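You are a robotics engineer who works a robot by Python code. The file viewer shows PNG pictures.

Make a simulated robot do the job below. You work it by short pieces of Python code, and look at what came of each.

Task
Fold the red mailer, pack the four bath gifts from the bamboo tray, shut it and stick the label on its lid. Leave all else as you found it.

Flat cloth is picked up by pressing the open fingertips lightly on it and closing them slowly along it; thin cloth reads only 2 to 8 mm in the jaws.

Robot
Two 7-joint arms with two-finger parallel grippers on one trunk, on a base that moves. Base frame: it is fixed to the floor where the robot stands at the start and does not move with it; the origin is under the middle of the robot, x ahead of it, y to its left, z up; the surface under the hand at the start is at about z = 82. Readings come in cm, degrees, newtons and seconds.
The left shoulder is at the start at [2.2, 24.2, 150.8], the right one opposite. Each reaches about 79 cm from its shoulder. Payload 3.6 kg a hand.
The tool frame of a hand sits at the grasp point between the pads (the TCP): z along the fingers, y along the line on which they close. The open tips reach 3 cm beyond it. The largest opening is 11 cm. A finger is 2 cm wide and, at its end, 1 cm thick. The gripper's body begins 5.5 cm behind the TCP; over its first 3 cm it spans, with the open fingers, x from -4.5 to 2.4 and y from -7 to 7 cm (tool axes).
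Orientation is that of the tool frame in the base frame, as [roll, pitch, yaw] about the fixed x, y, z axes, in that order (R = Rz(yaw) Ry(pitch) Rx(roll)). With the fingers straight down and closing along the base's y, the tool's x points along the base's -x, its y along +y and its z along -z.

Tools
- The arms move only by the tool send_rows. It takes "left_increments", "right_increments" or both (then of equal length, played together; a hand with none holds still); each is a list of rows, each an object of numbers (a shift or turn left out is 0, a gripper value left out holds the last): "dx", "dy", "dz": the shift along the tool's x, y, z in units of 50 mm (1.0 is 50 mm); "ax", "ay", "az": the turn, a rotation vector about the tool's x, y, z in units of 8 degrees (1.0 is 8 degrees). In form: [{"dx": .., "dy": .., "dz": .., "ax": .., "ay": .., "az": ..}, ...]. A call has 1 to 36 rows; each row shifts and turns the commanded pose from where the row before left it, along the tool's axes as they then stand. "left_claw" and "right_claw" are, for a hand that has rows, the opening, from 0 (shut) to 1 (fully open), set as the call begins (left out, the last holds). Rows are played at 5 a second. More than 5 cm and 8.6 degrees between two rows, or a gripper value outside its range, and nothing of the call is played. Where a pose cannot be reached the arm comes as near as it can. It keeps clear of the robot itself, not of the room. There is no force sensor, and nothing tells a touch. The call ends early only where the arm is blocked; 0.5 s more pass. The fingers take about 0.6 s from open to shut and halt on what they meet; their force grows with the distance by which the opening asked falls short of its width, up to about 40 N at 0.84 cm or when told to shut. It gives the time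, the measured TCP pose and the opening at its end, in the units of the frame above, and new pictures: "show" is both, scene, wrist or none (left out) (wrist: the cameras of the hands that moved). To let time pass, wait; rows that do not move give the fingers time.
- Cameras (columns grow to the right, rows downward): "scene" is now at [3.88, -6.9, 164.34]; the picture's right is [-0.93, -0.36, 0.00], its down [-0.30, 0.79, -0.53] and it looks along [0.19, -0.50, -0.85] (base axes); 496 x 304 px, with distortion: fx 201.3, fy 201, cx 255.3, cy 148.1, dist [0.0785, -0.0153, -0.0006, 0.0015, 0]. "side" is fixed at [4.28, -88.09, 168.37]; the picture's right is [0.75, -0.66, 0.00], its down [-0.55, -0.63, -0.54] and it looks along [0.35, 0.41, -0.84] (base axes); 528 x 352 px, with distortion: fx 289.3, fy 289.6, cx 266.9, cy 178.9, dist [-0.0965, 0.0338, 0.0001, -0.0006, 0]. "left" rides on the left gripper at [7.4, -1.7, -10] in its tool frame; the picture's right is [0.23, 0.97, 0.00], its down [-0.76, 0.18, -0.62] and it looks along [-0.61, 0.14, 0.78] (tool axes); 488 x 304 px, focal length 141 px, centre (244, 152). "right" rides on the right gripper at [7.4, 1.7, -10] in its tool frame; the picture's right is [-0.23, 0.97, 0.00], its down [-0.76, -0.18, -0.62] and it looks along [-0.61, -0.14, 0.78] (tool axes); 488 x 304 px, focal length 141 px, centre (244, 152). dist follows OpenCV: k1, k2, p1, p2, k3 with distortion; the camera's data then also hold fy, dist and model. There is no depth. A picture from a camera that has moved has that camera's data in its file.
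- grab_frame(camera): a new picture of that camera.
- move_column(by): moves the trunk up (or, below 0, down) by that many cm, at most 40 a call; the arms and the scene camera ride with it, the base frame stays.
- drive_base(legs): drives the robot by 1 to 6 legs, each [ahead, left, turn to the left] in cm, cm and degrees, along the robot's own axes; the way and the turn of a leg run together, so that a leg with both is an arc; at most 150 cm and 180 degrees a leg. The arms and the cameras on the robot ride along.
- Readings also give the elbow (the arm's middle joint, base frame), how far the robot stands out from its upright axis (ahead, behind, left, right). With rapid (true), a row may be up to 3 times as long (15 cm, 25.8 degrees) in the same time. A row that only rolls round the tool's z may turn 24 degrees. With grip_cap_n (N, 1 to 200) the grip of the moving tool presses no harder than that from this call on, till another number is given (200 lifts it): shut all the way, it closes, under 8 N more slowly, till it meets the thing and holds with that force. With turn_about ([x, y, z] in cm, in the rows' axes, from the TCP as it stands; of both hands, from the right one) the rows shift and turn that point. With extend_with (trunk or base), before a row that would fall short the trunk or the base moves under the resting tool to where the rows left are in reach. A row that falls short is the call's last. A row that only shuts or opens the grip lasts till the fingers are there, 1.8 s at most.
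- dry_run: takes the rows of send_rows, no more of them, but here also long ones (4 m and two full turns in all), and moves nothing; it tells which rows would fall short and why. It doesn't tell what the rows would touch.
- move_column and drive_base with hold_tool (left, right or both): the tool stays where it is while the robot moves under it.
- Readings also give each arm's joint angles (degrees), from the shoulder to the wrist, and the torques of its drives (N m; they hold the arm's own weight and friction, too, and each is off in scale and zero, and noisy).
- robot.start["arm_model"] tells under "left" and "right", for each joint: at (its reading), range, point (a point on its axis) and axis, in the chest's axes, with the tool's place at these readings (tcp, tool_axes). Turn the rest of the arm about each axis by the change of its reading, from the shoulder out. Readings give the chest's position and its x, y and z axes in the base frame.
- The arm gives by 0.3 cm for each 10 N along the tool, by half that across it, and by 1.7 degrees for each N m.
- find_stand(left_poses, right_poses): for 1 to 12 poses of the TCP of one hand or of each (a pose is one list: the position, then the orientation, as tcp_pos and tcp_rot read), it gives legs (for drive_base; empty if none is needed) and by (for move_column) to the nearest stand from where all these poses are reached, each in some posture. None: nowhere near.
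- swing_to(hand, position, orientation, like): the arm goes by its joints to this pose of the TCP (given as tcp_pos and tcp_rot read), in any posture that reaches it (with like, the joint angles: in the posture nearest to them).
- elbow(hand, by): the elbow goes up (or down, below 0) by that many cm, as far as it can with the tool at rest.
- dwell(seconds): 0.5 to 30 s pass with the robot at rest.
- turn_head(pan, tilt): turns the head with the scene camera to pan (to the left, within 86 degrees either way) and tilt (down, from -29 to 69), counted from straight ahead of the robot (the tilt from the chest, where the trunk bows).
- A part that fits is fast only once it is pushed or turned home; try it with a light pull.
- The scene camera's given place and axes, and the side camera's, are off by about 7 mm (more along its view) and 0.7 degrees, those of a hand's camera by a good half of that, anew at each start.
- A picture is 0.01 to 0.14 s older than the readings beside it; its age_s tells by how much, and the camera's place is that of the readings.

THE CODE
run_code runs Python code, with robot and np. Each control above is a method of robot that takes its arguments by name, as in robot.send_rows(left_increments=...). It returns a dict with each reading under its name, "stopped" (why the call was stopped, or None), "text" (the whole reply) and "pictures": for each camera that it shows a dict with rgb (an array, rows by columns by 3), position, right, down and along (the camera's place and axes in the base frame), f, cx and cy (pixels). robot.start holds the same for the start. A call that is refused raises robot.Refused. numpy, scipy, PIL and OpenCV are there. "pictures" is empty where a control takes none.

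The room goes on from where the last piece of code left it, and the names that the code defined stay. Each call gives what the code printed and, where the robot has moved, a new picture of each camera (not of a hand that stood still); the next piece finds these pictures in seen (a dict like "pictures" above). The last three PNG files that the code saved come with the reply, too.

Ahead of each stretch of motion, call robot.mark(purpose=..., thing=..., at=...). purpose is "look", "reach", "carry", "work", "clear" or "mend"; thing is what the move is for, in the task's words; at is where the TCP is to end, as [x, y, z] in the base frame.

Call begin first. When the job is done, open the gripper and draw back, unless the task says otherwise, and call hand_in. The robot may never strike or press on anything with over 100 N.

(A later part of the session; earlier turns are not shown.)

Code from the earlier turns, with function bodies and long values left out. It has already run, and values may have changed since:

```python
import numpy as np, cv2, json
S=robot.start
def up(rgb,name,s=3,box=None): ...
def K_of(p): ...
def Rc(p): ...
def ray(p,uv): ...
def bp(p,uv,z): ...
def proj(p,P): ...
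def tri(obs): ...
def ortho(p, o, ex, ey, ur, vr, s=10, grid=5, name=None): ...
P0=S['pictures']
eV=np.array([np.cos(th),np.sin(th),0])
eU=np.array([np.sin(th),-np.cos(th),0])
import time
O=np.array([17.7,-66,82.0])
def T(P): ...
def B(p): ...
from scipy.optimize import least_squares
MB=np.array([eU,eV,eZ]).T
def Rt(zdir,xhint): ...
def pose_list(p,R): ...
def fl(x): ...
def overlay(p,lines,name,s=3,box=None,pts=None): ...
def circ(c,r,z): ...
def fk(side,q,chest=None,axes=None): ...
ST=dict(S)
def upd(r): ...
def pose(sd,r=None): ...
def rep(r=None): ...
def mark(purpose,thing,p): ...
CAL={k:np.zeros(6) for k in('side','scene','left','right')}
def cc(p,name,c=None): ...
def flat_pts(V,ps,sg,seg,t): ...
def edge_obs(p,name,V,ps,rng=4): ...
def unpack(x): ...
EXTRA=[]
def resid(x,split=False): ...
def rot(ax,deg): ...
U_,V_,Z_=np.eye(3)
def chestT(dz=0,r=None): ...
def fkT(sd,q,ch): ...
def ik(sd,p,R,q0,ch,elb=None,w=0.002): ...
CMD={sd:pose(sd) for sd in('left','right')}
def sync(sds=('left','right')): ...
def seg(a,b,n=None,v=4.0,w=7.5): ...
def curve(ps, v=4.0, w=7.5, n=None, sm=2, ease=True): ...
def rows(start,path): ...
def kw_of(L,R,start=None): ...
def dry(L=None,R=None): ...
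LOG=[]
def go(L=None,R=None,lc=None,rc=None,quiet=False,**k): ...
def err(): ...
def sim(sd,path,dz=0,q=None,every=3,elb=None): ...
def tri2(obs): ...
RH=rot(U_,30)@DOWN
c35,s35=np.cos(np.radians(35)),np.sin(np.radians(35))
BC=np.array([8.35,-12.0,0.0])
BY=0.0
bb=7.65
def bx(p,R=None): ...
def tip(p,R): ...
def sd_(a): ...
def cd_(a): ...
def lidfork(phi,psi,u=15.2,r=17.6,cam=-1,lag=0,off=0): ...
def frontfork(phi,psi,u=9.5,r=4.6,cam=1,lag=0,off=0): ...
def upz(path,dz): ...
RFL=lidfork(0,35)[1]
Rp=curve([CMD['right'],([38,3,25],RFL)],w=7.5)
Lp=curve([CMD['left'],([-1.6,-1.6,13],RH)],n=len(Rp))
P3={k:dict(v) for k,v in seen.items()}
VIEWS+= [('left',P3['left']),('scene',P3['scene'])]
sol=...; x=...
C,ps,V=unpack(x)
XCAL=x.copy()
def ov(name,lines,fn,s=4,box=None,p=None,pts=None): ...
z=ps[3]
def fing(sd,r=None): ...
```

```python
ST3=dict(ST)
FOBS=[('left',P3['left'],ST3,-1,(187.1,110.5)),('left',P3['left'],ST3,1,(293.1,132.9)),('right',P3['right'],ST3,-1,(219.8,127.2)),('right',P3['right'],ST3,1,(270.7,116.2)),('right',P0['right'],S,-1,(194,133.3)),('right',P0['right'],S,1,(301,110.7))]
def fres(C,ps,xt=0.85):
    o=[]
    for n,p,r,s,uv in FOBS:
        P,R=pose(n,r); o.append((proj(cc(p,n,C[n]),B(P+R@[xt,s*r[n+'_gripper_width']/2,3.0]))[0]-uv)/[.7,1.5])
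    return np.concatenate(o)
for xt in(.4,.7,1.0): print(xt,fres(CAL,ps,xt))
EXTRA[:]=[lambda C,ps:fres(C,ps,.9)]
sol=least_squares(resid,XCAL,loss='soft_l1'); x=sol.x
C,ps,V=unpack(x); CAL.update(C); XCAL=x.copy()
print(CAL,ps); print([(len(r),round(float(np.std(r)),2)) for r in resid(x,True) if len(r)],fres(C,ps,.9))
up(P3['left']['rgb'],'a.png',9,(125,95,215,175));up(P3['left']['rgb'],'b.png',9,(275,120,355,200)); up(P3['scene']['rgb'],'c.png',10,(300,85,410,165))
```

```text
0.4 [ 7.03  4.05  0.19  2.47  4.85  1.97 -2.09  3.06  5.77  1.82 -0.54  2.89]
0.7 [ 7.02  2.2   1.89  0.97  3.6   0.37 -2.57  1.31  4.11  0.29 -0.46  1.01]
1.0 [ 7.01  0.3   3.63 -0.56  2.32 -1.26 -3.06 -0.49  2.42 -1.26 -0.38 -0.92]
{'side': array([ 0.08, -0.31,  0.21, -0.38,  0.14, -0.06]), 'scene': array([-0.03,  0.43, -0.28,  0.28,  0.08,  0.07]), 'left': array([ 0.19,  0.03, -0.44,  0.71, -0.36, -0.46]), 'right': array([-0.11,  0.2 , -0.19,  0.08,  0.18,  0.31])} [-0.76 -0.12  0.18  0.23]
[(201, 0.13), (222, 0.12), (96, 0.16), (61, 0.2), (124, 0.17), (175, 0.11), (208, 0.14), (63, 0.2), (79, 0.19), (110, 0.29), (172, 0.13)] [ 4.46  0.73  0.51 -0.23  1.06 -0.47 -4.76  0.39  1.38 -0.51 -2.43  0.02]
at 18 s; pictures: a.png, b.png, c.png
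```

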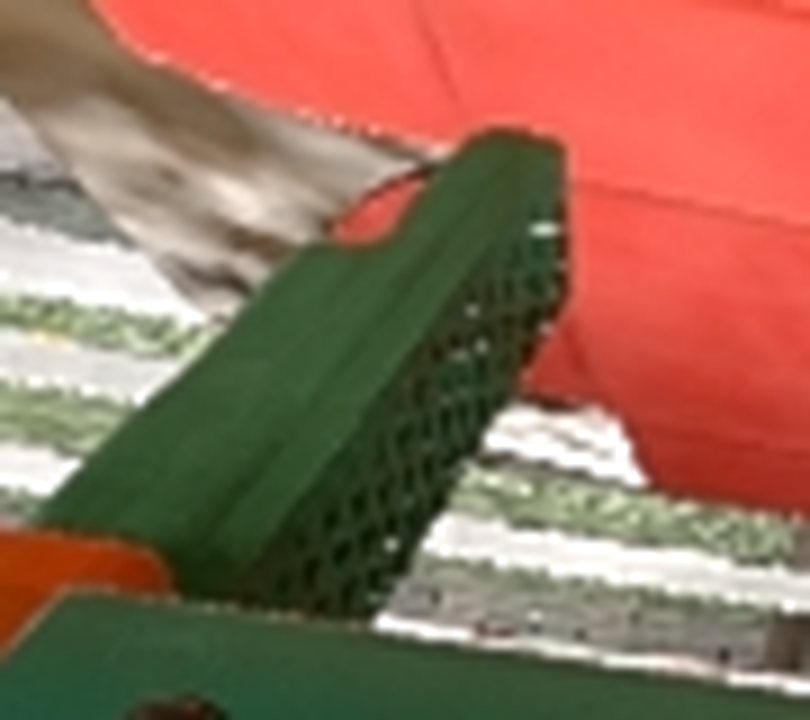

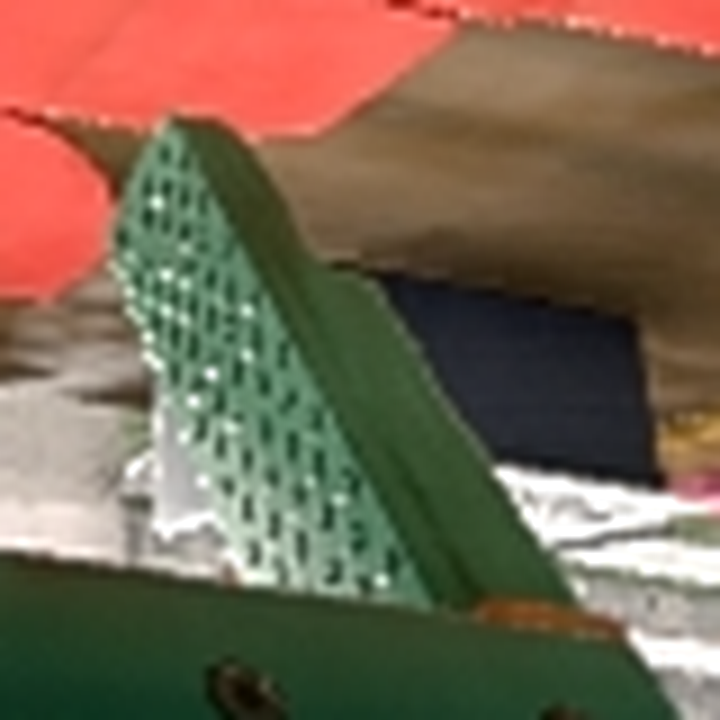

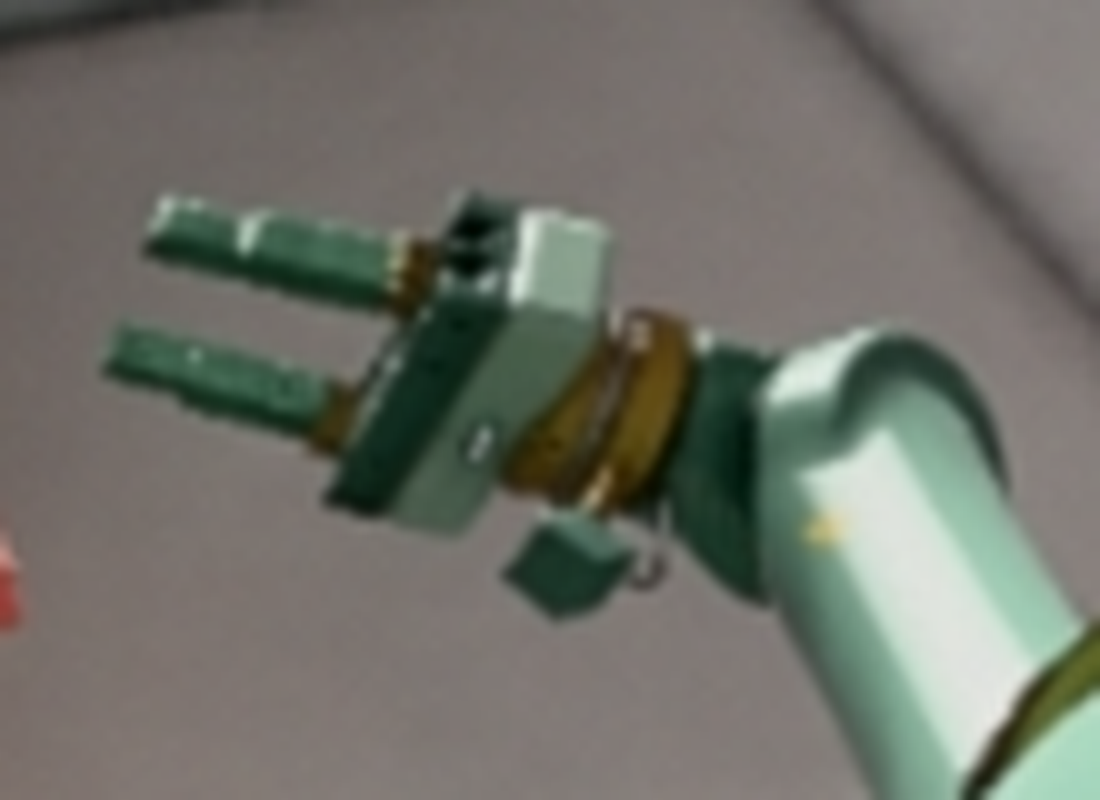

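```python
Z0=0.23
sync(['left'])
tgt=(np.array([-1.7,-2.4,3.05]),RH)
Lp=seg(CMD['left'],(tgt[0]+[0,0,1.6],RH),3)+seg((tgt[0]+[0,0,1.6],RH),tgt,3)
mark('reach','red mailer',tgt[0])
go(Lp)
```

```text
left t 19.5 p [-1.72 -2.53  3.32] err [-0.02 -0.13  0.27] rerr [ 0.5 -0.   0. ] w 10.99 elb [-21. -33.  14.] q [  40.   -4.  -61.   89.   38. -102.   75.] tq [ 6.02 -3.09  1.62  2.68  0.58  0.05 -0.01]
right t 19.5 p [38.03  2.87 -0.1 ] err [ 0.02 -0.2  -0.02] rerr [0. 0. 0.] w 5.0 elb [ 42. -32.  12.] q [ -4.  26.  35.  62. 152. -95.   9.] tq [ 3.63  9.89  3.59  4.39  0.96  0.13 -0.04]
at 20 s; pictures: scene, left, side
```

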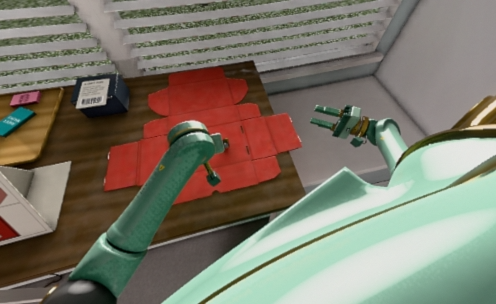

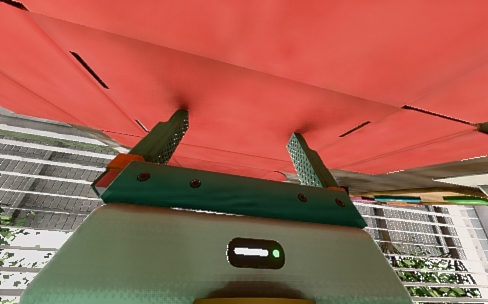

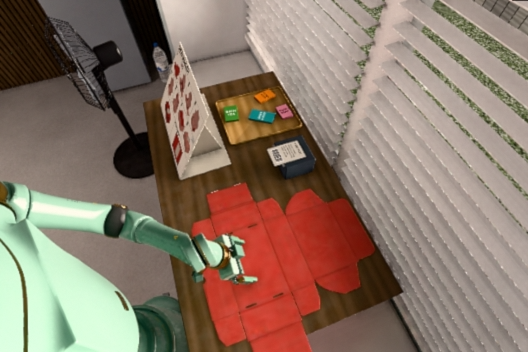

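```python
tgt=(CMD['left'][0]+[9.1,-11.9,0],RH)
Lp=curve([CMD['left'],tgt],v=1.6)
if dry(Lp):
    mark('work','red mailer',tgt[0]); go(Lp)
    ortho(cc(seen['side'],'side'),O+[0,0,Z0],eU,eV,(-25,40),(-32,30),18,5,'a.png');
    ortho(cc(seen['scene'],'scene'),O+[0,0,Z0],eU,eV,(-25,40),(-32,30),18,5,'b.png');
```

```text
dry: every row is in reach
left t 22.1 p [  7.42 -14.1    3.44] err [0.02 0.2  0.39] rerr [0.7 0.  0.2] w 10.99 elb [-16. -39.  11.] q [  27.   -8.  -74.  101.   32. -119.   93.] tq [ 1.44 -4.93  0.08  2.8   1.71  0.33 -0.06]
right t 22.1 p [38.03  2.88 -0.11] err [ 0.03 -0.19 -0.03] rerr [0. 0. 0.] w 5.0 elb [ 42. -32.  12.] q [ -4.  26.  35.  62. 152. -95.   9.] tq [3.56 9.94 3.45 4.79 0.9  0.19 0.03]
at 22 s; pictures: scene, left, side, a.png, b.png
```

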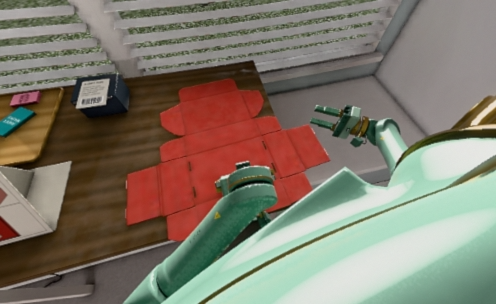

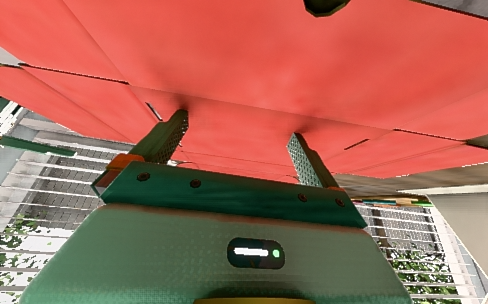

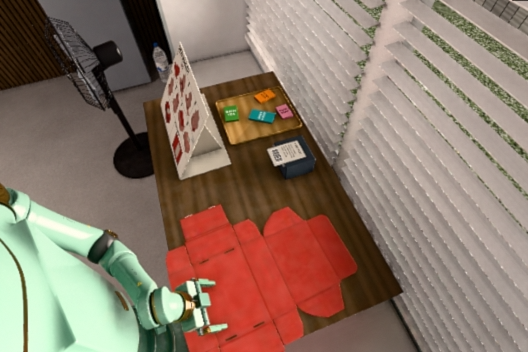

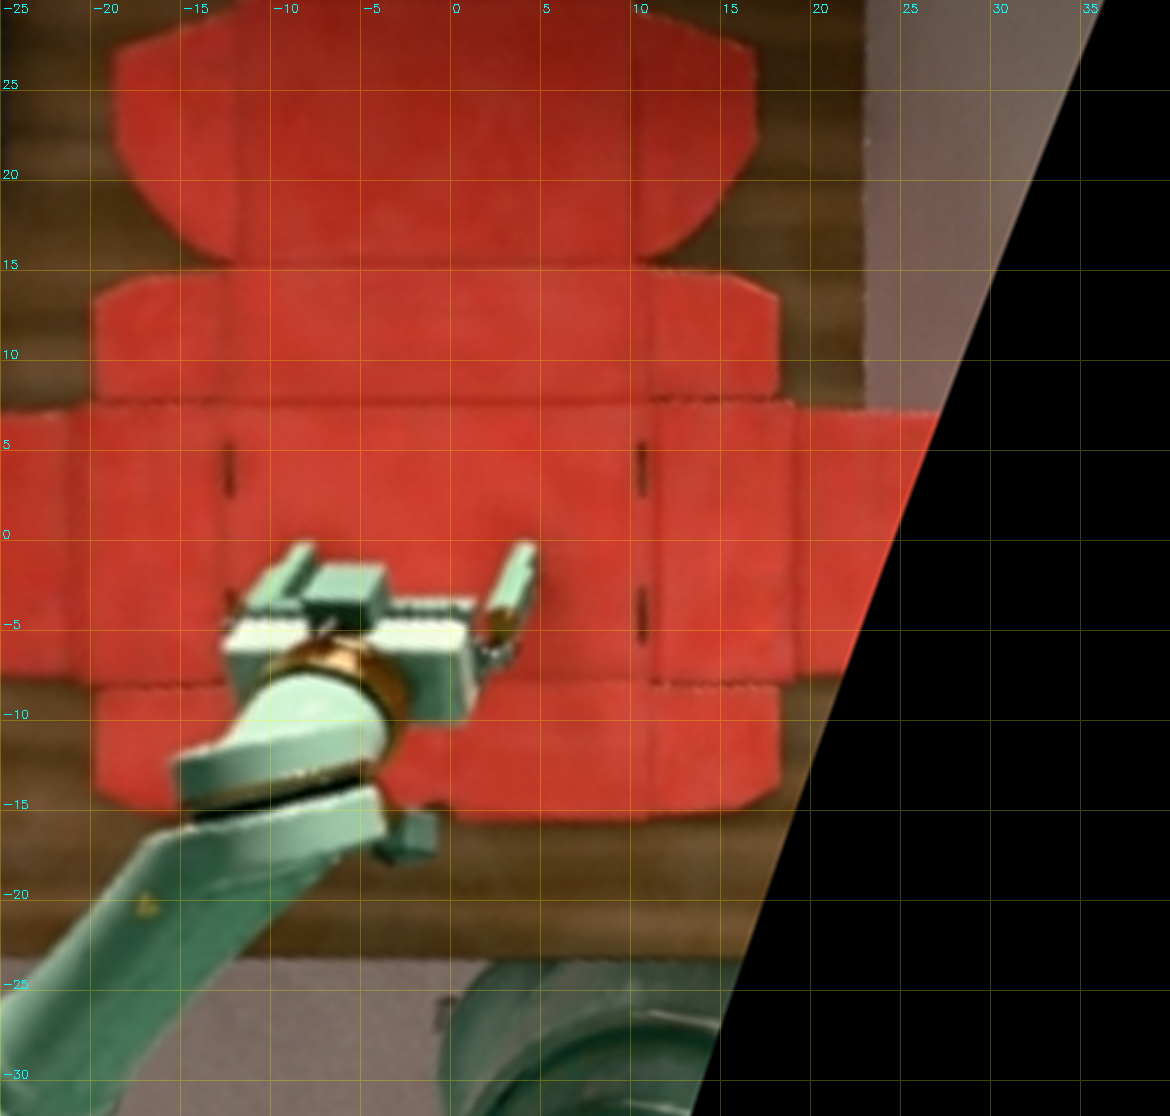

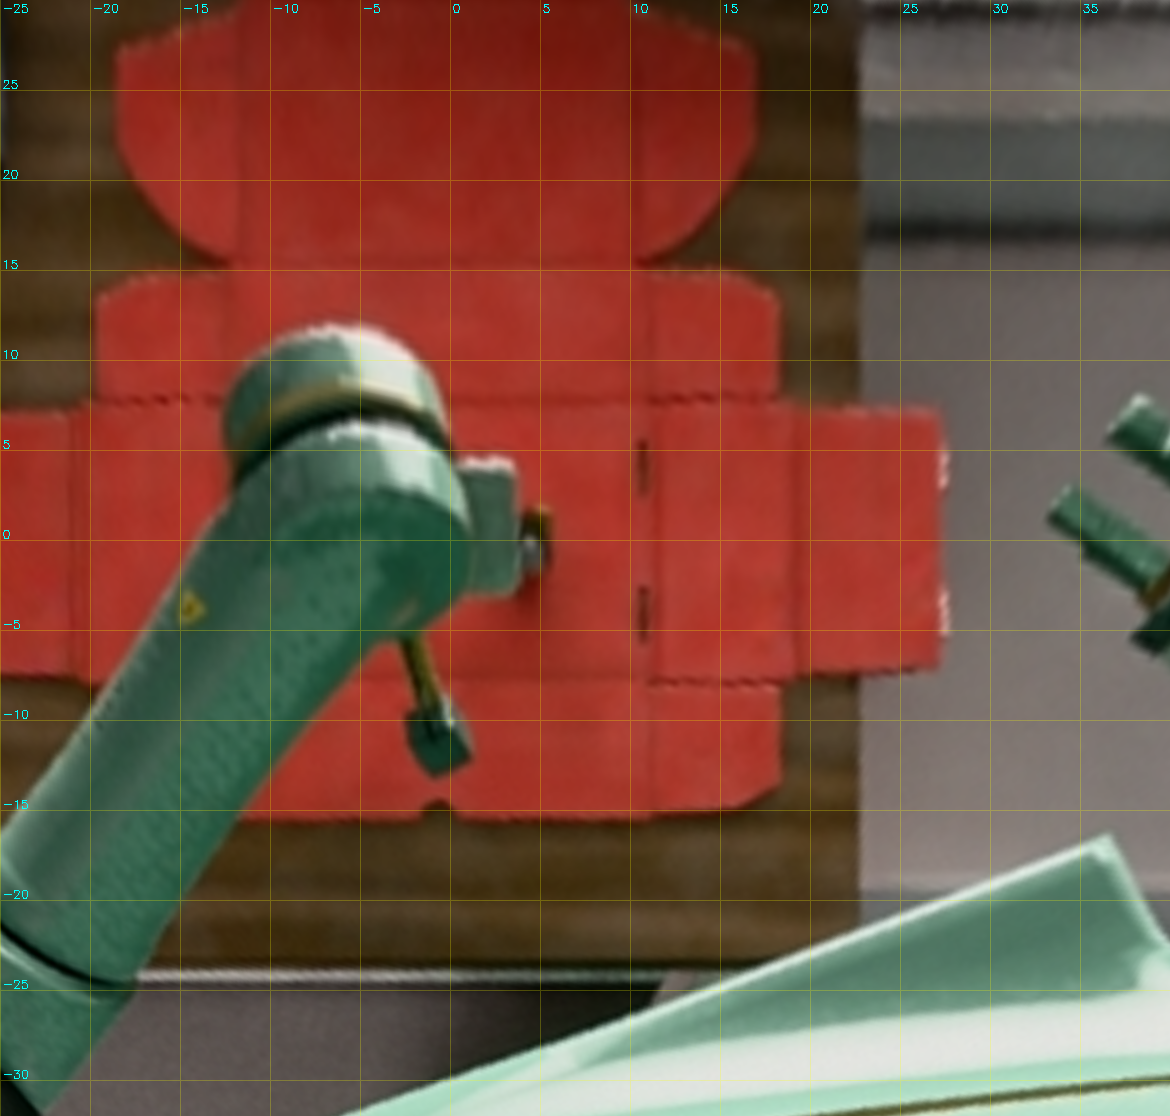

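```python
def G(n): return robot.grab_frame(camera=n)['pictures'][n]
def fit_flat(views,p0):
    p0=np.array(p0,float)
    for rg in(8,4,2):
        ob=[edge_obs(p,n,V,np.r_[p0,Z0],rg) for n,p in views]
        def f(y):
            R=[]
            for (n,p),o in zip(views,ob):
                if len(o)==0: continue
                q=cc(p,n); sg=o[:,0]; s_=o[:,1:3].astype(int); ps=np.r_[y,Z0]
                a=proj(q,flat_pts(V,ps,sg,s_,o[:,3])); b=proj(q,flat_pts(V,ps,sg,s_,o[:,3]+.02)); d=b-a; d/=np.linalg.norm(d,axis=1,keepdims=True)
                R.append(((o[:,4:6]-a)*np.c_[-d[:,1],d[:,0]]).sum(1))
            return np.concatenate(R)
        s=least_squares(f,p0,loss='soft_l1',f_scale=.5); p0=s.x
    return p0,np.std(s.fun),len(s.fun)
P4={k:dict(v) for k,v in seen.items()}
ortho(cc(seen['side'],'side'),O+[0,0,Z0],eU,eV,(-25,40),(-32,32),16,5,'a.png');
ortho(cc(seen['scene'],'scene'),O+[0,0,Z0],eU,eV,(-25,40),(-32,32),16,5,'b.png');
print(fit_flat([('side',seen['side']),('scene',seen['scene'])],[5,-7,0]))
```

```text
(array([ 5.  , -8.63,  4.42]), np.float64(0.27020138998890186), 363)
at 22 s; pictures: a.png, b.png
```

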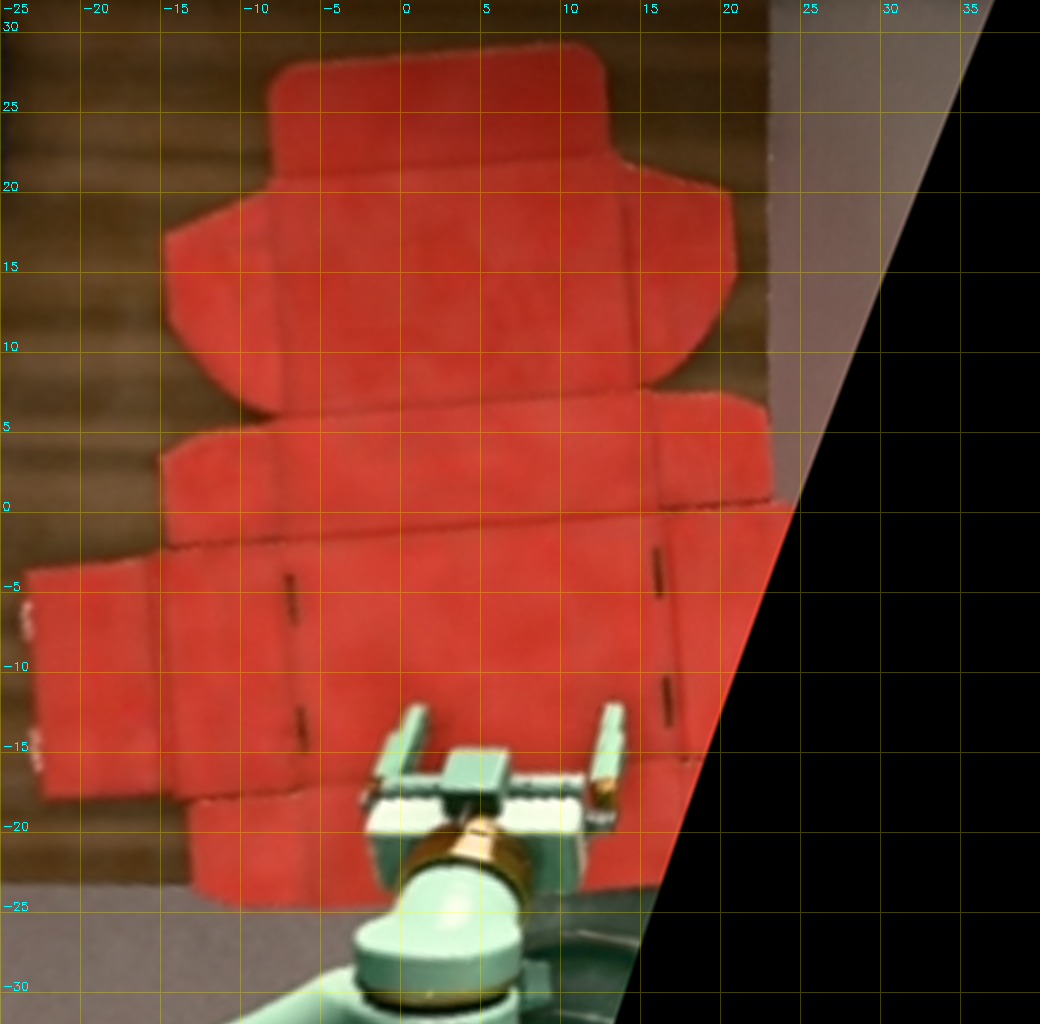

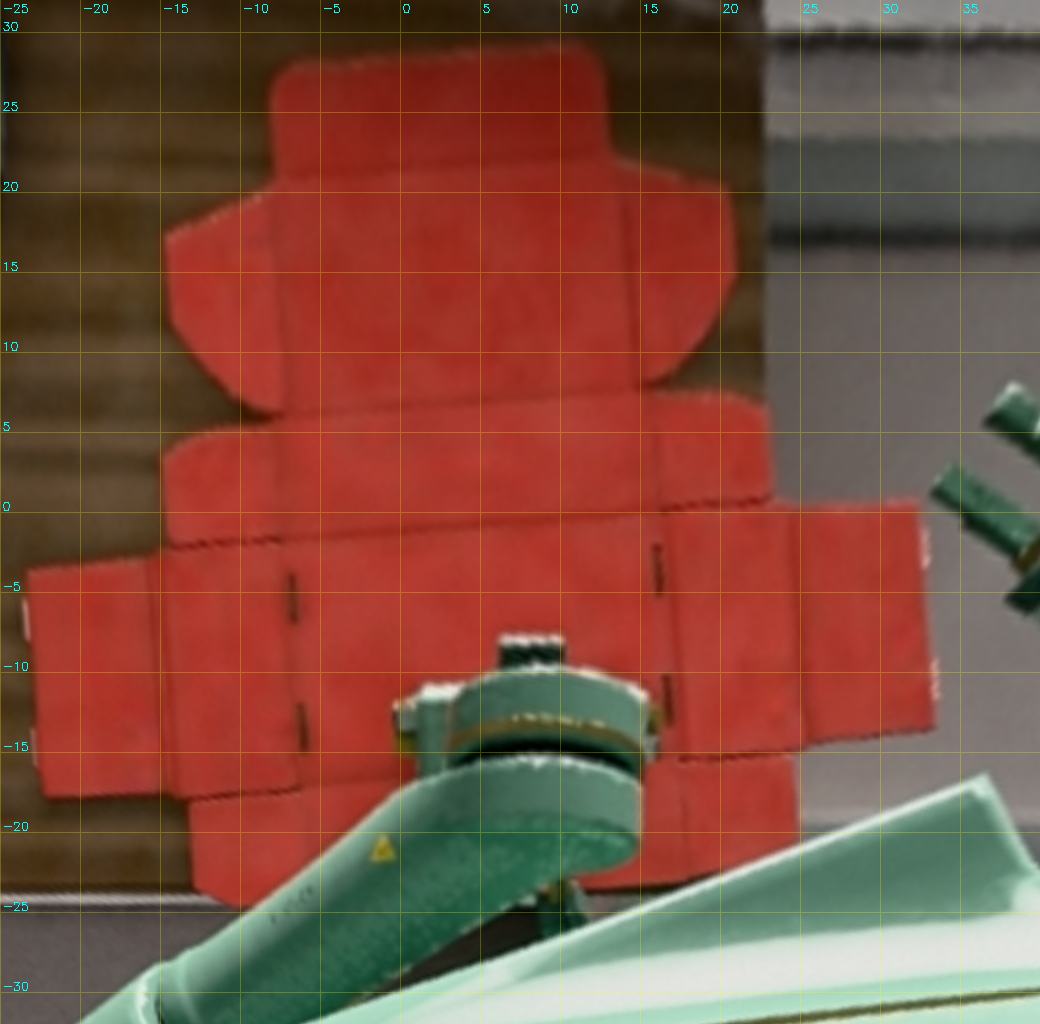

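```python
FREE=[('left',S['left_joint angles'],S['left_joint torques']),('right',S['right_joint angles'],S['right_joint torques']),
('left',[14.3,-1.5,-54.7,86.1,50.1,-117.4,94.5],[7.14,-6.1,1.6,5.81,0.14,0.02,0.01]),('right',[-43.7,25.7,45.6,87.9,73.7,-87.3,-17.9],[-3.7,8.14,5.49,3.39,0.04,-0.03,0.0]),
('left',[12.5,-3.7,-50.7,94.2,55.4,-131.8,100.4],[7.42,-5.88,0.94,5.6,0.06,0.11,-0.03]),('right',[-48.9,26.6,49.5,96.1,79.5,-93.2,-12.1],[-3.72,7.4,5.39,3.06,-0.07,0.06,-0.07])]
for r_ in(LOG[0],ST3):
    for sd in('left','right'): FREE.append((sd,r_[sd+'_joint angles'],r_[sd+'_joint torques']))
for r_ in LOG[1:3]: FREE.append(('right',r_['right_joint angles'],r_['right_joint torques']))
def Yg(sd,q):
    tcp,R,pts,axs=fk(sd,q); ms=[((pts[1]+pts[3])/2,2),(pts[3],3),(pts[5],4),(tcp-9*R[:,2],6)]
    return np.array([[axs[i]@np.cross((m-pts[i])/100,[0,0,9.81]) if i<=k else 0 for m,k in ms] for i in range(7)])
def gfit():
    global GM
    A=np.concatenate([Yg(s,q) for s,q,t in FREE]); b=np.concatenate([t for s,q,t in FREE]); GM=np.linalg.lstsq(A,b,rcond=None)[0]
    return (b-A@GM).reshape(-1,7)
print(gfit(),GM)
def force(sd,r=None,at=3):
    r=r or ST; q=r[sd+'_joint angles']; tcp,R,pts,axs=fk(sd,q); c=tcp+at*R[:,2]
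    d=np.array(r[sd+'_joint torques'])-Yg(sd,q)@GM; J=np.array([np.cross(axs[i],(c-pts[i])/100) for i in range(7)])
    w=1/np.array([.5,.5,.3,.3,.15,.15,.1]); F=-np.linalg.lstsq(J*w[:,None],d*w,rcond=None)[0]
    return MB.T@np.array(r['chest axes']).T@F
for r_ in LOG: print(force('left',r_),force('right',r_))
```

```text
[[-0.17 -0.02  0.4   0.07  0.15  0.03  0.01]
 [-0.14  0.26  0.61 -0.29  0.05 -0.03 -0.02]
 [-0.25 -0.21  0.37  0.08  0.14  0.02  0.01]
 [-0.    0.47  0.39 -0.17  0.04 -0.03  0.  ]
 [ 0.23  0.3   0.11 -0.11  0.06  0.11 -0.03]
 [ 0.36  0.35 -0.12 -0.38 -0.07  0.06 -0.07]
 [-0.52  0.18  0.33  0.49 -0.03  0.11  0.06]
 [-0.    0.76  0.62  0.05  0.42  0.2   0.02]
 [-0.74 -1.01 -0.36  0.6  -0.05  0.14 -0.03]
 [-0.77  0.34  0.85 -0.69  0.48 -0.02 -0.02]
 [-0.79 -0.2   1.04 -0.73  0.56  0.05 -0.04]
 [-0.85 -0.15  0.9  -0.32  0.5   0.11  0.03]] [ 854.12 -424.79    1.62    0.44]
[-0.33  0.04 -0.25] [-1.68  0.37 -1.32]
[-0.84  2.17  8.29] [-3.21  2.46 -1.4 ]
[-0.99  7.71  8.01] [-2.65  2.03 -1.46]
at 22 s; pictures: none, as the robot has not moved
```

```python
BC=np.array([5.0,-8.63,Z0]); BY=4.42
Rg=rot(Z_,-BY)@RFL
g=tip([24.9,3.2,-.1],Rg); pre=tip([24.9+5*c35,3.2-5*s35,-.1],Rg); print(g[0],pre[0])
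Rp=curve([CMD['right'],pre,g],v=2.5)
Lup=(CMD['left'][0]+[0,0,1.2],RH); Lp=seg(CMD['left'],Lup,2)
mark('mend','red mailer',g[0])
if dry(Lp,Rp):
    go(Lp,Rp,rc=0.3)
    go(None,[g],rc=0)
    print(force('right'))
```

```text
[32.04 -5.24  0.13] [36.34 -7.78  0.13]
dry: every row is in reach
left t 24.0 p [  7.5  -14.34   4.02] err [ 0.1  -0.04 -0.23] rerr [0.   0.17 0.  ] w 10.99 elb [-16. -37.  11.] q [  29.   -8.  -75.  102.   36. -122.   97.] tq [ 6.49 -7.92  2.62  5.58 -0.27  0.02  0.  ]
right t 24.0 p [32.12 -5.4   0.08] err [ 0.08 -0.16 -0.05] rerr [ 0.16 -0.11  0.3 ] w 3.3 elb [ 37. -41.  11.] q [-17.  10.  40.  86. 145. -92.  11.] tq [ 0.11  6.12  2.45  4.77  0.98  0.1  -0.01]
left t 24.5 p [  7.48 -14.35   4.02] err [ 0.08 -0.05 -0.23] rerr [0.   0.17 0.  ] w 10.99 elb [-16. -37.  11.] q [  29.   -8.  -75.  102.   36. -122.   97.] tq [ 6.58 -7.89  2.62  5.53 -0.25 -0.01  0.  ]
right t 24.5 p [32.12 -5.38  0.09] err [ 0.08 -0.14 -0.04] rerr [0.17 0.25 0.4 ] w 0.23 elb [ 37. -41.  11.] q [-16.  10.  40.  86. 145. -92.  11.] tq [-0.11  6.35  2.84  4.32  0.53  0.02 -0.06]
[-3.08  3.1   0.31]
at 25 s; pictures: scene, right, left, side
```

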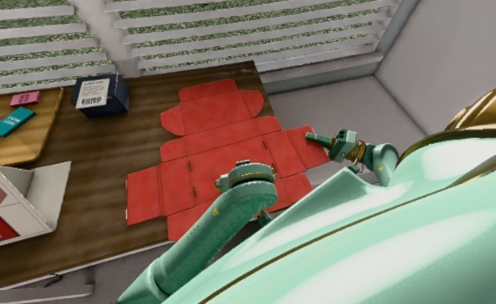

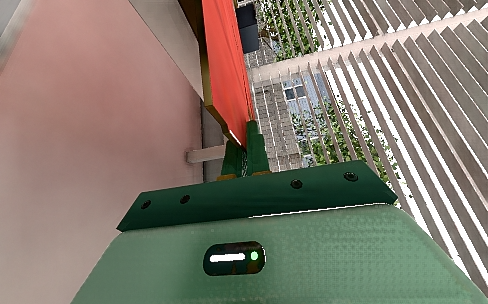

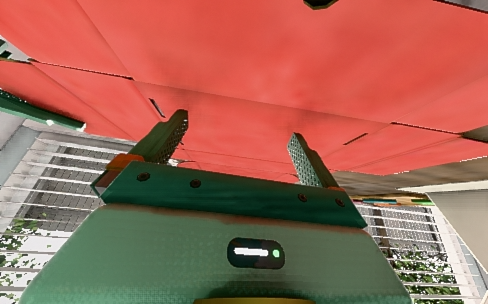

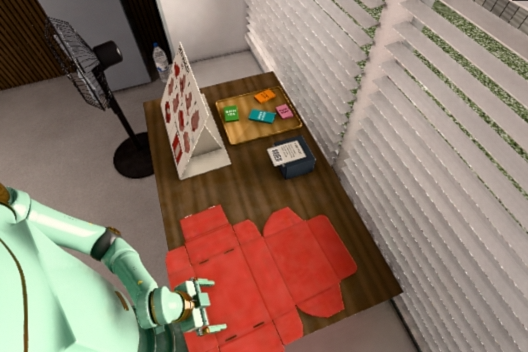

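```python
BC=np.array([8.7,-12.0,Z0]); BY=0
g2=tip([24.9,3.2,-.1],Rg)
Rp=curve([CMD['right'],g2],v=1.5)
Lh=(np.array([7.4,-14.3,3.1]),RH)
Lp=[CMD['left']]*(len(Rp)+1)+seg(CMD['left'],Lh,2)
mark('carry','red mailer',g2[0])
if dry(Lp,Rp):
    go(Lp,Rp); print(force('left'),force('right'))
    print(fit_flat([('side',G('side')),('scene',G('scene'))],[8.7,-12,0]))
```

```text
dry: every row is in reach
left t 26.7 p [  7.48 -14.26   3.29] err [0.08 0.04 0.19] rerr [ 0.2  -0.09 -0.05] w 10.98 elb [-17. -37.  11.] q [  29.   -8.  -76.  101.   35. -120.   96.] tq [ 3.98 -5.85  1.35  2.3   0.48  0.5   0.04]
right t 26.7 p [ 35.9  -10.71   0.02] err [-0.01 -0.01 -0.11] rerr [0.05 0.22 0.22] w 0.21 elb [ 37. -46.  12.] q [-25.   8.  45.  87. 151. -95.   9.] tq [-2.4   5.51  2.87  3.98  0.53 -0.32 -0.09]
[-2.51 -0.85  9.26] [-1.87  4.33 -0.16]
(array([  8.77, -12.07,  -0.06]), np.float64(0.27845468953393826), 304)
at 27 s; pictures: scene, right, left, side
```

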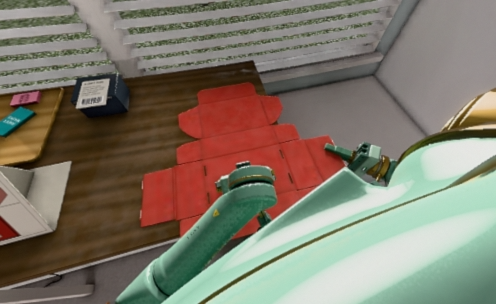

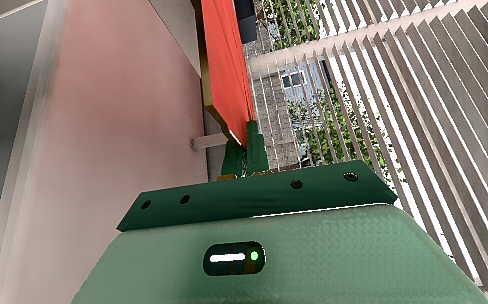

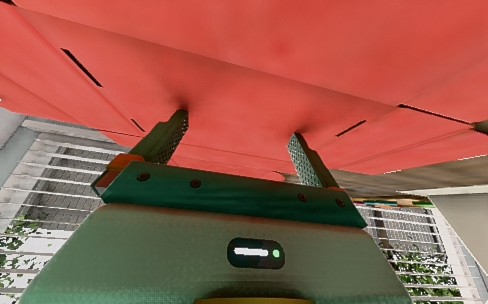

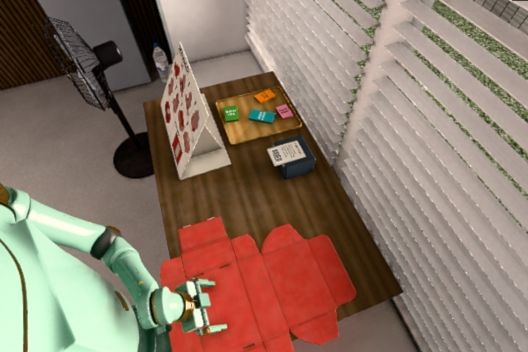

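```python
BC=np.array([8.77,-12.07,Z0]); BY=-0.06
Rf=lidfork(0,35)[1]
a=tip([25.2,6,1.3],Rf); b=tip([25,15,1.6],Rf); c=tip([22,23,1.6],Rf); d=lidfork(0,35,u=15.3,off=.8)
Rp=[CMD['right']]+curve([CMD['right'],a,b,c,d],v=3.5)
mark('reach','red mailer lid',d[0])
if dry(None,Rp):
    go(None,Rp,rc=0.48)
    print(fit_flat([('side',G('side')),('scene',G('scene'))],[8.7,-12,0]))
    up(G('scene')['rgb'],'a.png',6,(180,70,380,200))
```

```text
dry: every row is in reach
left t 30.0 p [  7.48 -14.26   3.28] err [0.08 0.04 0.18] rerr [ 0.3 -0.  -0.1] w 10.98 elb [-17. -37.  11.] q [  29.   -8.  -76.  101.   35. -120.   96.] tq [ 4.41 -5.23  1.48  3.05  0.68  0.44  0.03]
right t 30.0 p [26.47 11.41  0.9 ] err [-0.08 -0.03 -0.03] rerr [ 0.11 -0.2   0.06] w 5.34 elb [ 35. -26.  10.] q [ 11.  18.  28.  64. 133. -81.   9.] tq [6.91 7.22 1.98 5.88 0.88 0.22 0.06]
(array([  8.75, -12.09,  -0.09]), np.float64(0.283831993858013), 296)
at 30 s; pictures: scene, right, side, a.png
```

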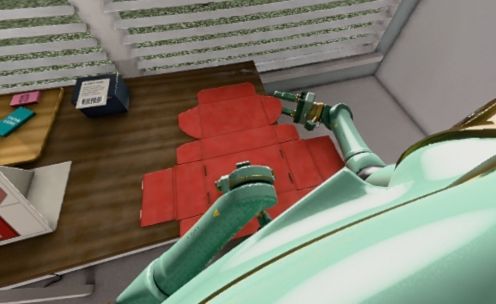

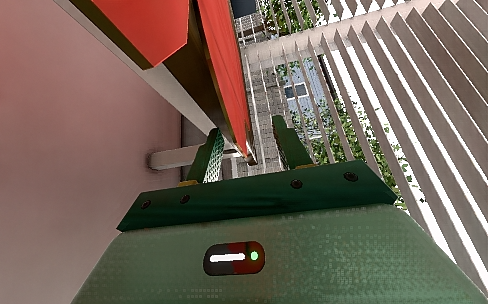

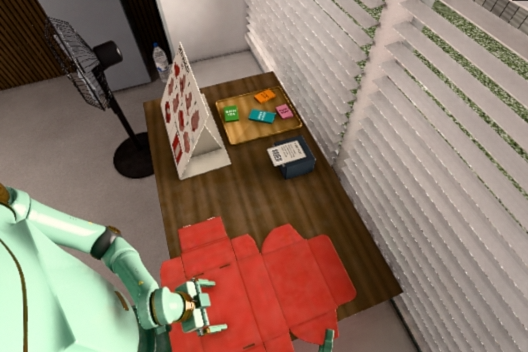

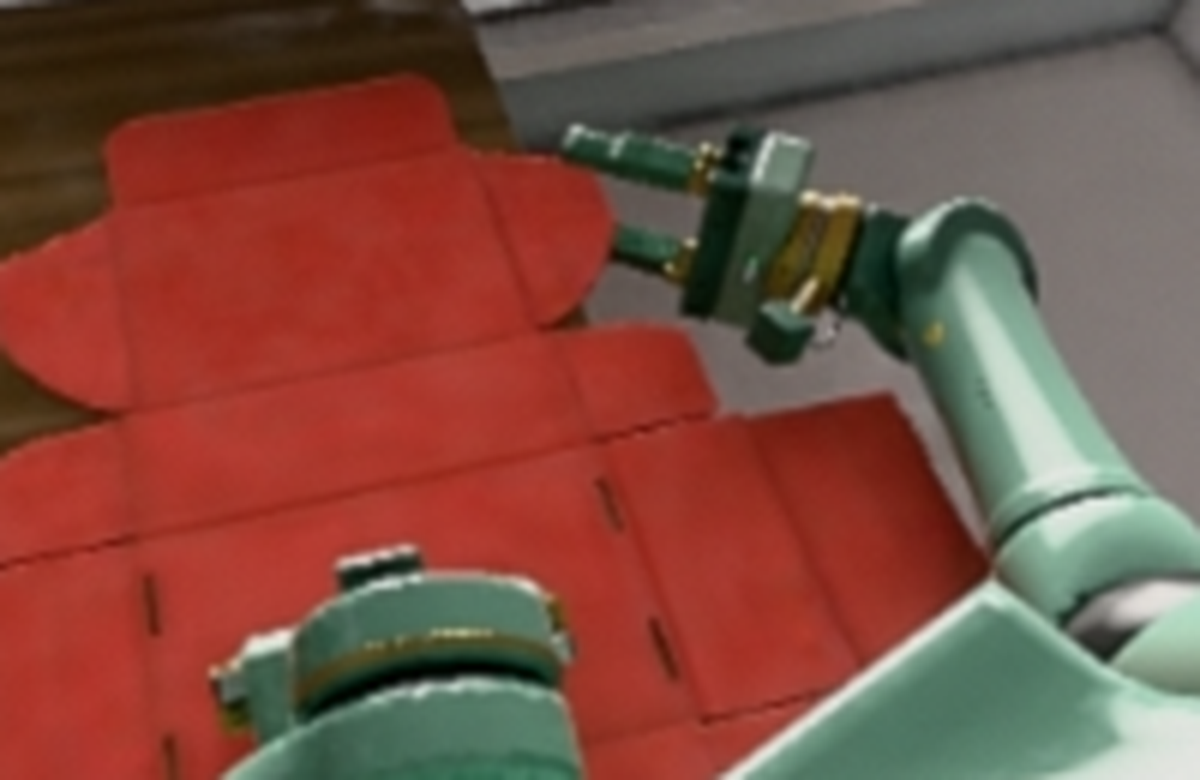

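```python
def lidpath(f): return lidfork(f,np.interp(f,[0,90,125],[35,-8,-15]),u=np.interp(f,[0,12,45],[15.3,15.3,13.5]))
fs=np.r_[0,0,2,np.arange(6,109,6.0),110]
Rp=[lidfork(0,35,u=15.3,off=.4)]+[lidpath(f) for f in fs]
mark('work','red mailer back wall',Rp[-1][0])
if dry(None,Rp):
    go(None,Rp,rc=0.085); print(force('left'),force('right'))
```

```text
dry: every row is in reach
left t 35.0 p [  7.49 -14.23   3.28] err [0.09 0.07 0.18] rerr [ 0.3 -0.  -0.1] w 11.02 elb [-17. -37.  11.] q [  29.   -8.  -76.  101.   35. -120.   96.] tq [ 4.25 -5.63  1.36  2.52  0.67  0.27  0.02]
right t 35.0 p [ 25.12 -10.85  17.23] err [-0.09 -0.18 -0.02] rerr [ 0.41 -0.29 -0.32] w 0.9 elb [ 36. -38.  10.] q [ -11.   11.   48.  124.  153. -128.  -39.] tq [ 1.51  6.22  2.25  4.34  0.91  0.54 -0.02]
[-1.31  1.08  8.07] [-3.42  3.03 -1.82]
at 35 s; pictures: scene, right, side
```

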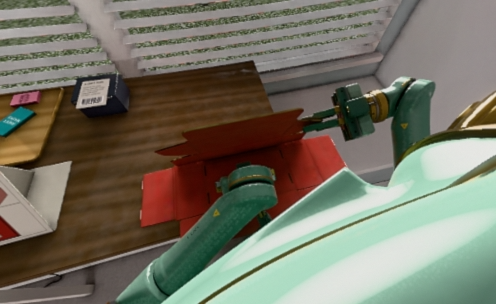

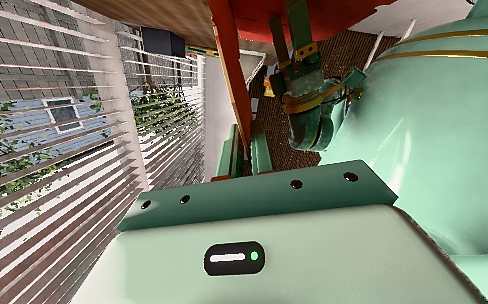

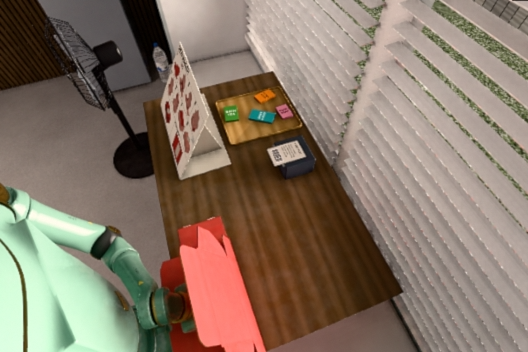

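```python
from scipy.optimize import minimize
ANG=dict(F=0,B=0,L=0,T=0,**{k+s:0 for k in('ef','eb','d','o','s','i') for s in 'LR'})
HZ=-0.13
def panels(A=None,bc=None,by=None):
    A=A or ANG; bc=BC if bc is None else bc; by=BY if by is None else by
    def hinge(M,p,ax,ang):
        Q=rot(ax,ang); p=np.array([p[0],p[1],0.]); return (M[0]@Q,M[0]@(p-Q@p)+M[1])
    M0=(rot(Z_,by)@rot(V_,A.get('tv',0))@rot(U_,A.get('tu',0)),np.array(bc)+[0,0,HZ+A.get('dz',0)]); out={}
    def add(n,M,poly,sg=1): out[n]=np.array([[sg*a,b,0] for a,b in poly])@M[0].T+M[1]
    add('base',M0,[(-12.2,-bb),(12.2,-bb),(12.2,bb),(-12.2,bb)])
    MF=hinge(M0,(0,-bb),U_,-A['F']); add('F',MF,[(-11.8,-bb),(-11.8,-15.46),(-1.1,-15.46),(0,-14.4),(1.1,-15.46),(11.8,-15.46),(11.8,-bb)])
    MBk=hinge(M0,(0,bb),U_,A['B']); add('B',MBk,[(-11.8,bb),(-11.8,15.45),(11.8,15.45),(11.8,bb)])
    ML=hinge(MBk,(0,15.45),U_,A['L']); add('L',ML,[(-11.1,15.45),(-11.1,30.25),(11.1,30.25),(11.1,15.45)])
    MT=hinge(ML,(0,30.25),U_,A['T']); add('T',MT,[(-10.52,30.25),(-10.52,35.6),(-9.9,37),(-8.6,37.5),(8.6,37.5),(9.9,37),(10.52,35.6),(10.52,30.25)])
    for s,sg in(('R',1),('L',-1)):
        ear=[(11.8,8.0),(11.8,15.2),(16.5,14.87),(19.03,13.55),(19.03,8.1)]
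        add('ef'+s,hinge(MF,(sg*11.8,0),V_,-sg*A['ef'+s]),[(a,-b) for a,b in ear],sg)
        add('eb'+s,hinge(MBk,(sg*11.8,0),V_,-sg*A['eb'+s]),ear,sg)
        add('d'+s,hinge(ML,(sg*11.1,0),V_,-sg*A['d'+s]),[(11.1,15.6),(12.6,16.1),(14.2,17.2),(16.2,19.4),(17.78,22.3),(17.78,27.3),(11.1,29.65)],sg)
        Mo=hinge(M0,(sg*12.2,0),V_,-sg*A['o'+s]); add('o'+s,Mo,[(12.2,-7.65),(19.85,-7.65),(19.85,7.65),(12.2,7.65)],sg)
        Ms=hinge(Mo,(sg*19.85,0),V_,-sg*A['s'+s]); add('s'+s,Ms,[(19.85,-7.4),(20.5,-7.4),(20.5,7.4),(19.85,7.4)],sg)
        add('i'+s,hinge(Ms,(sg*20.5,0),V_,-sg*A['i'+s]),[(20.5,-7.35),(28.0,-7.14),(28.0,7.14),(20.5,7.35)],sg)
    return out
def wire(A=None,keys=None):
    return [np.r_[q,q[:1]] for k,q in panels(A).items() if keys is None or k in keys]
def redmask(p):
    im=np.asarray(p['rgb']).astype(float); r,g,b=im[...,0]+2,im[...,1]+2,im[...,2]+2
    q=(r-g)/(r+g); red=np.clip((q-.2)/.16,0,1)
    unk=cv2.dilate((g>r*1.04).astype(np.uint8),np.ones((3,3),np.uint8))>0
    return red,~unk
def render(q,pn,SS=3):
    h,w=q['rgb'].shape[:2]; m=np.zeros((h*SS,w*SS),np.uint8); o=np.array(q['position']); al=np.array(q['along'])
    for poly in pn.values():
        P=B(poly); P=np.concatenate([np.linspace(P[i],P[(i+1)%len(P)],4,endpoint=False) for i in range(len(P))])
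        d=(P-o)@al-.5
        if (d<0).all(): continue
        if (d<0).any():
            N=[]
            for i in range(len(P)):
                j=(i+1)%len(P)
                if d[i]>=0: N.append(P[i])
                if d[i]*d[j]<0: N.append(P[i]+(P[j]-P[i])*d[i]/(d[i]-d[j]))
            P=np.array(N)
        uv=np.clip(proj(q,P),-5000,5000)
        cv2.fillPoly(m,[np.round(((uv+.5)*SS-.5)*16).astype(np.int32)],255,cv2.LINE_8,4)
    return cv2.resize(m,(w,h),interpolation=cv2.INTER_AREA)/255.
def fit(keys,views=('side','scene'),pics=None,step=4,apply=True):
    global BC,BY
    pics=pics or {n:G(n) for n in views}; D=[(cc(pics[n],n),*redmask(pics[n])) for n in views]
    def un(y):
        A=dict(ANG); bc=BC.copy(); by=BY
        for k,v in zip(keys,y):
            if k=='u': bc[0]=v/5
            elif k=='v': bc[1]=v/5
            elif k=='yaw': by=v/2
            elif k=='dz': A[k]=v/5
            else: A[k]=v
        return A,bc,by
    y=np.array([BC[0]*5 if k=='u' else BC[1]*5 if k=='v' else BY*2 if k=='yaw' else ANG.get(k,0)*(5 if k=='dz' else 1) for k in keys],float); y0=y.copy()
    for sig,st in((3,step/2),(1.2,1),(.6,.5)):
        def f(y):
            pn=panels(*un(y)); return np.concatenate([cv2.GaussianBlur((render(q,pn)-red)*ok,(0,0),sig)[::1+(sig>2),::1+(sig>2)].ravel() for q,red,ok in D]+[(y-y0)*.02])
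        for it in range(6):
            r0=f(y); J=np.array([(f(y+st*e)-f(y-st*e))/(2*st) for e in np.eye(len(y))]).T
            dy=-np.linalg.solve(J.T@J,J.T@r0); dy*=min(1,10/np.abs(dy).max())
            if (f(y+dy)**2).sum()>(r0**2).sum(): dy*=.3
            y=y+dy
            if np.abs(dy).max()<.15: break
    A,bc,by=un(y); sdv=1/np.sqrt(np.diag(J.T@J))
    print('fit',{k:(round(float(v/(5 if k in('u','v','dz') else 2 if k=='yaw' else 1)),2),round(float(s),1)) for k,v,s in zip(keys,y,sdv)})
    if apply: ANG.update(A); BC=bc; BY=by
    return pics
def show(pics,spec,keys=None,extra=[]):
    for i,(n,s,box) in enumerate(spec): ov(n,wire(None,keys)+extra,'abc'[i]+'.png',s,box,pics[n])
ANG['B']=110
t0=time.time(); pics=fit(['B','L','T','dR','dL'],('side','scene','right'),seen); print(time.time()-t0)
show(seen,[('side',5,(130,190,330,352)),('right',4,(120,0,400,200))])
```

```text
fit {'B': (106.14, 0.0), 'L': (5.95, 0.1), 'T': (3.45, 0.2), 'dR': (7.31, 0.1), 'dL': (1.29, 0.4)}
4.3466808795928955
at 35 s; pictures: a.png, b.png
```

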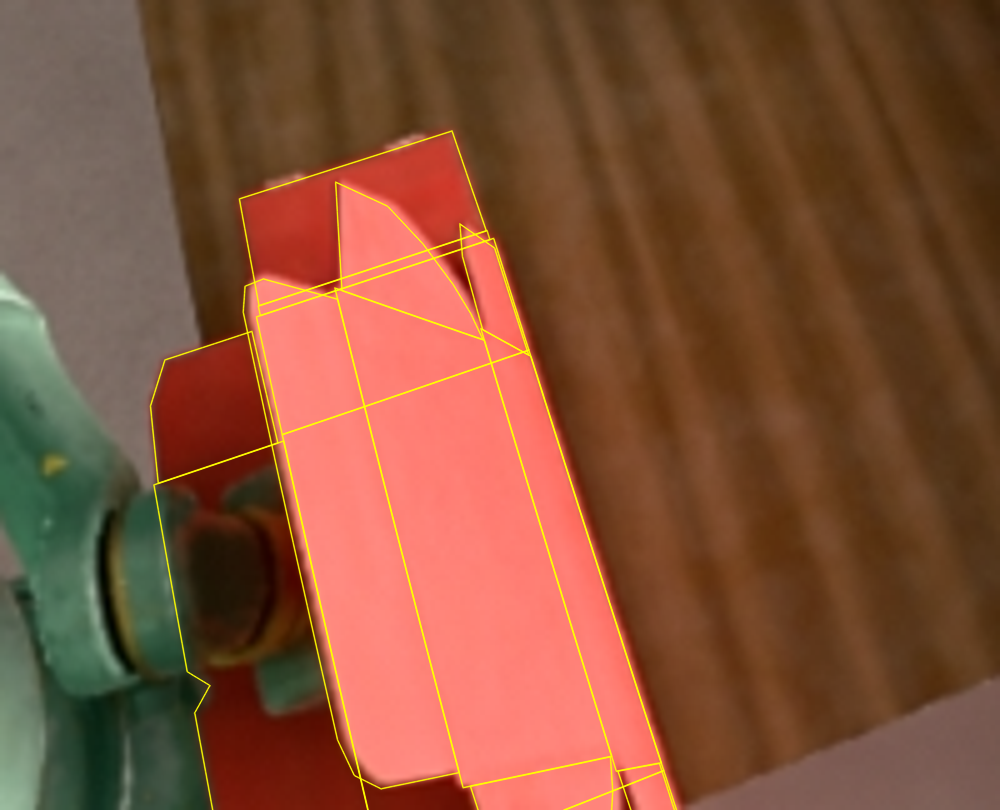

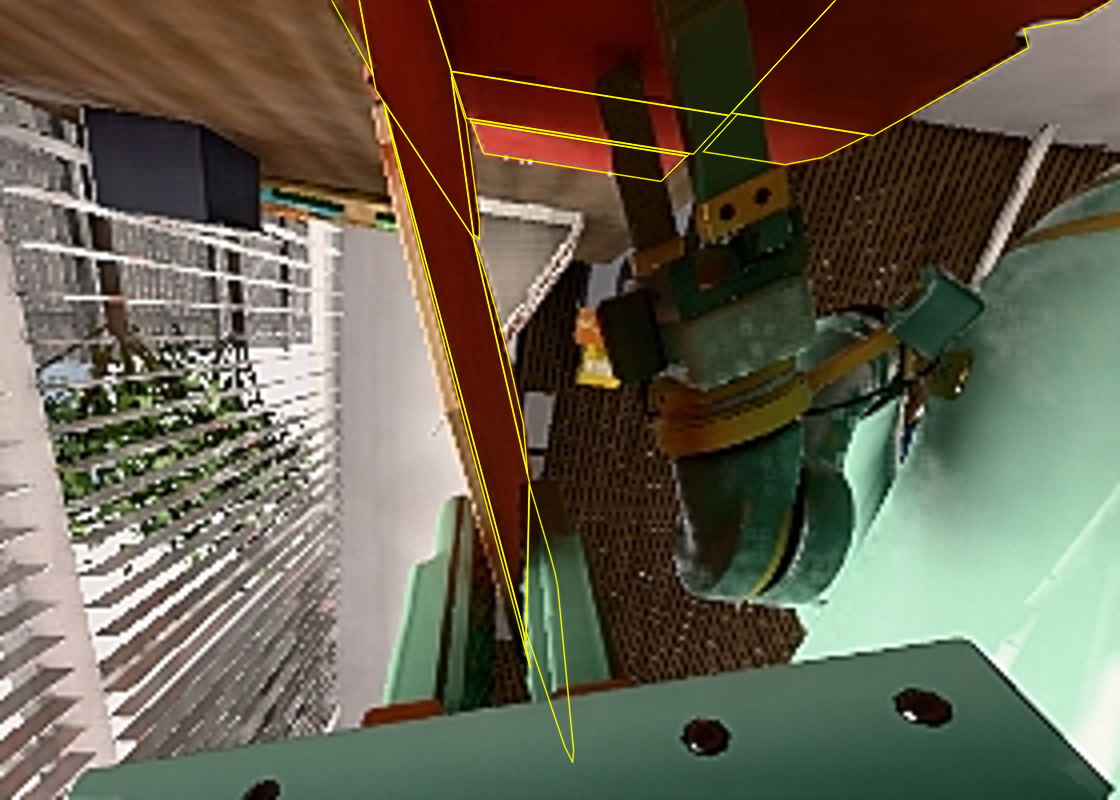

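```python
Rp=[lidpath(f) for f in(109,106,102,98,95,95)]
mark('work','red mailer back wall',Rp[-1][0])
go(None,Rp,rc=1.0)
ANG.update(B=90,L=0,T=0,dR=0,dL=0)
pics=fit(['B','L','T','dR'],('side','scene','right'))
show(pics,[('side',5,(130,190,330,352)),('right',4,(120,0,400,200))])
```

```text
left t 36.5 p [  7.49 -14.23   3.28] err [0.09 0.07 0.18] rerr [ 0.3 -0.  -0.1] w 11.02 elb [-17. -37.  11.] q [  29.   -8.  -76.  101.   35. -120.   96.] tq [ 3.8  -5.53  1.47  2.96  0.65  0.16  0.09]
right t 36.5 p [25.14 -6.33 17.97] err [-0.1  -0.32 -0.16] rerr [0.24 0.01 0.37] w 10.98 elb [ 40. -33.  11.] q [  -6.   21.   40.  114.  153. -122.  -29.] tq [ 3.84  6.98  3.05  4.86  0.84  0.7  -0.06]
fit {'B': (73.74, 0.0), 'L': (8.83, 0.0), 'T': (1.45, 0.2), 'dR': (3.59, 0.1)}
at 37 s; pictures: scene, right, side, a.png, b.png
```

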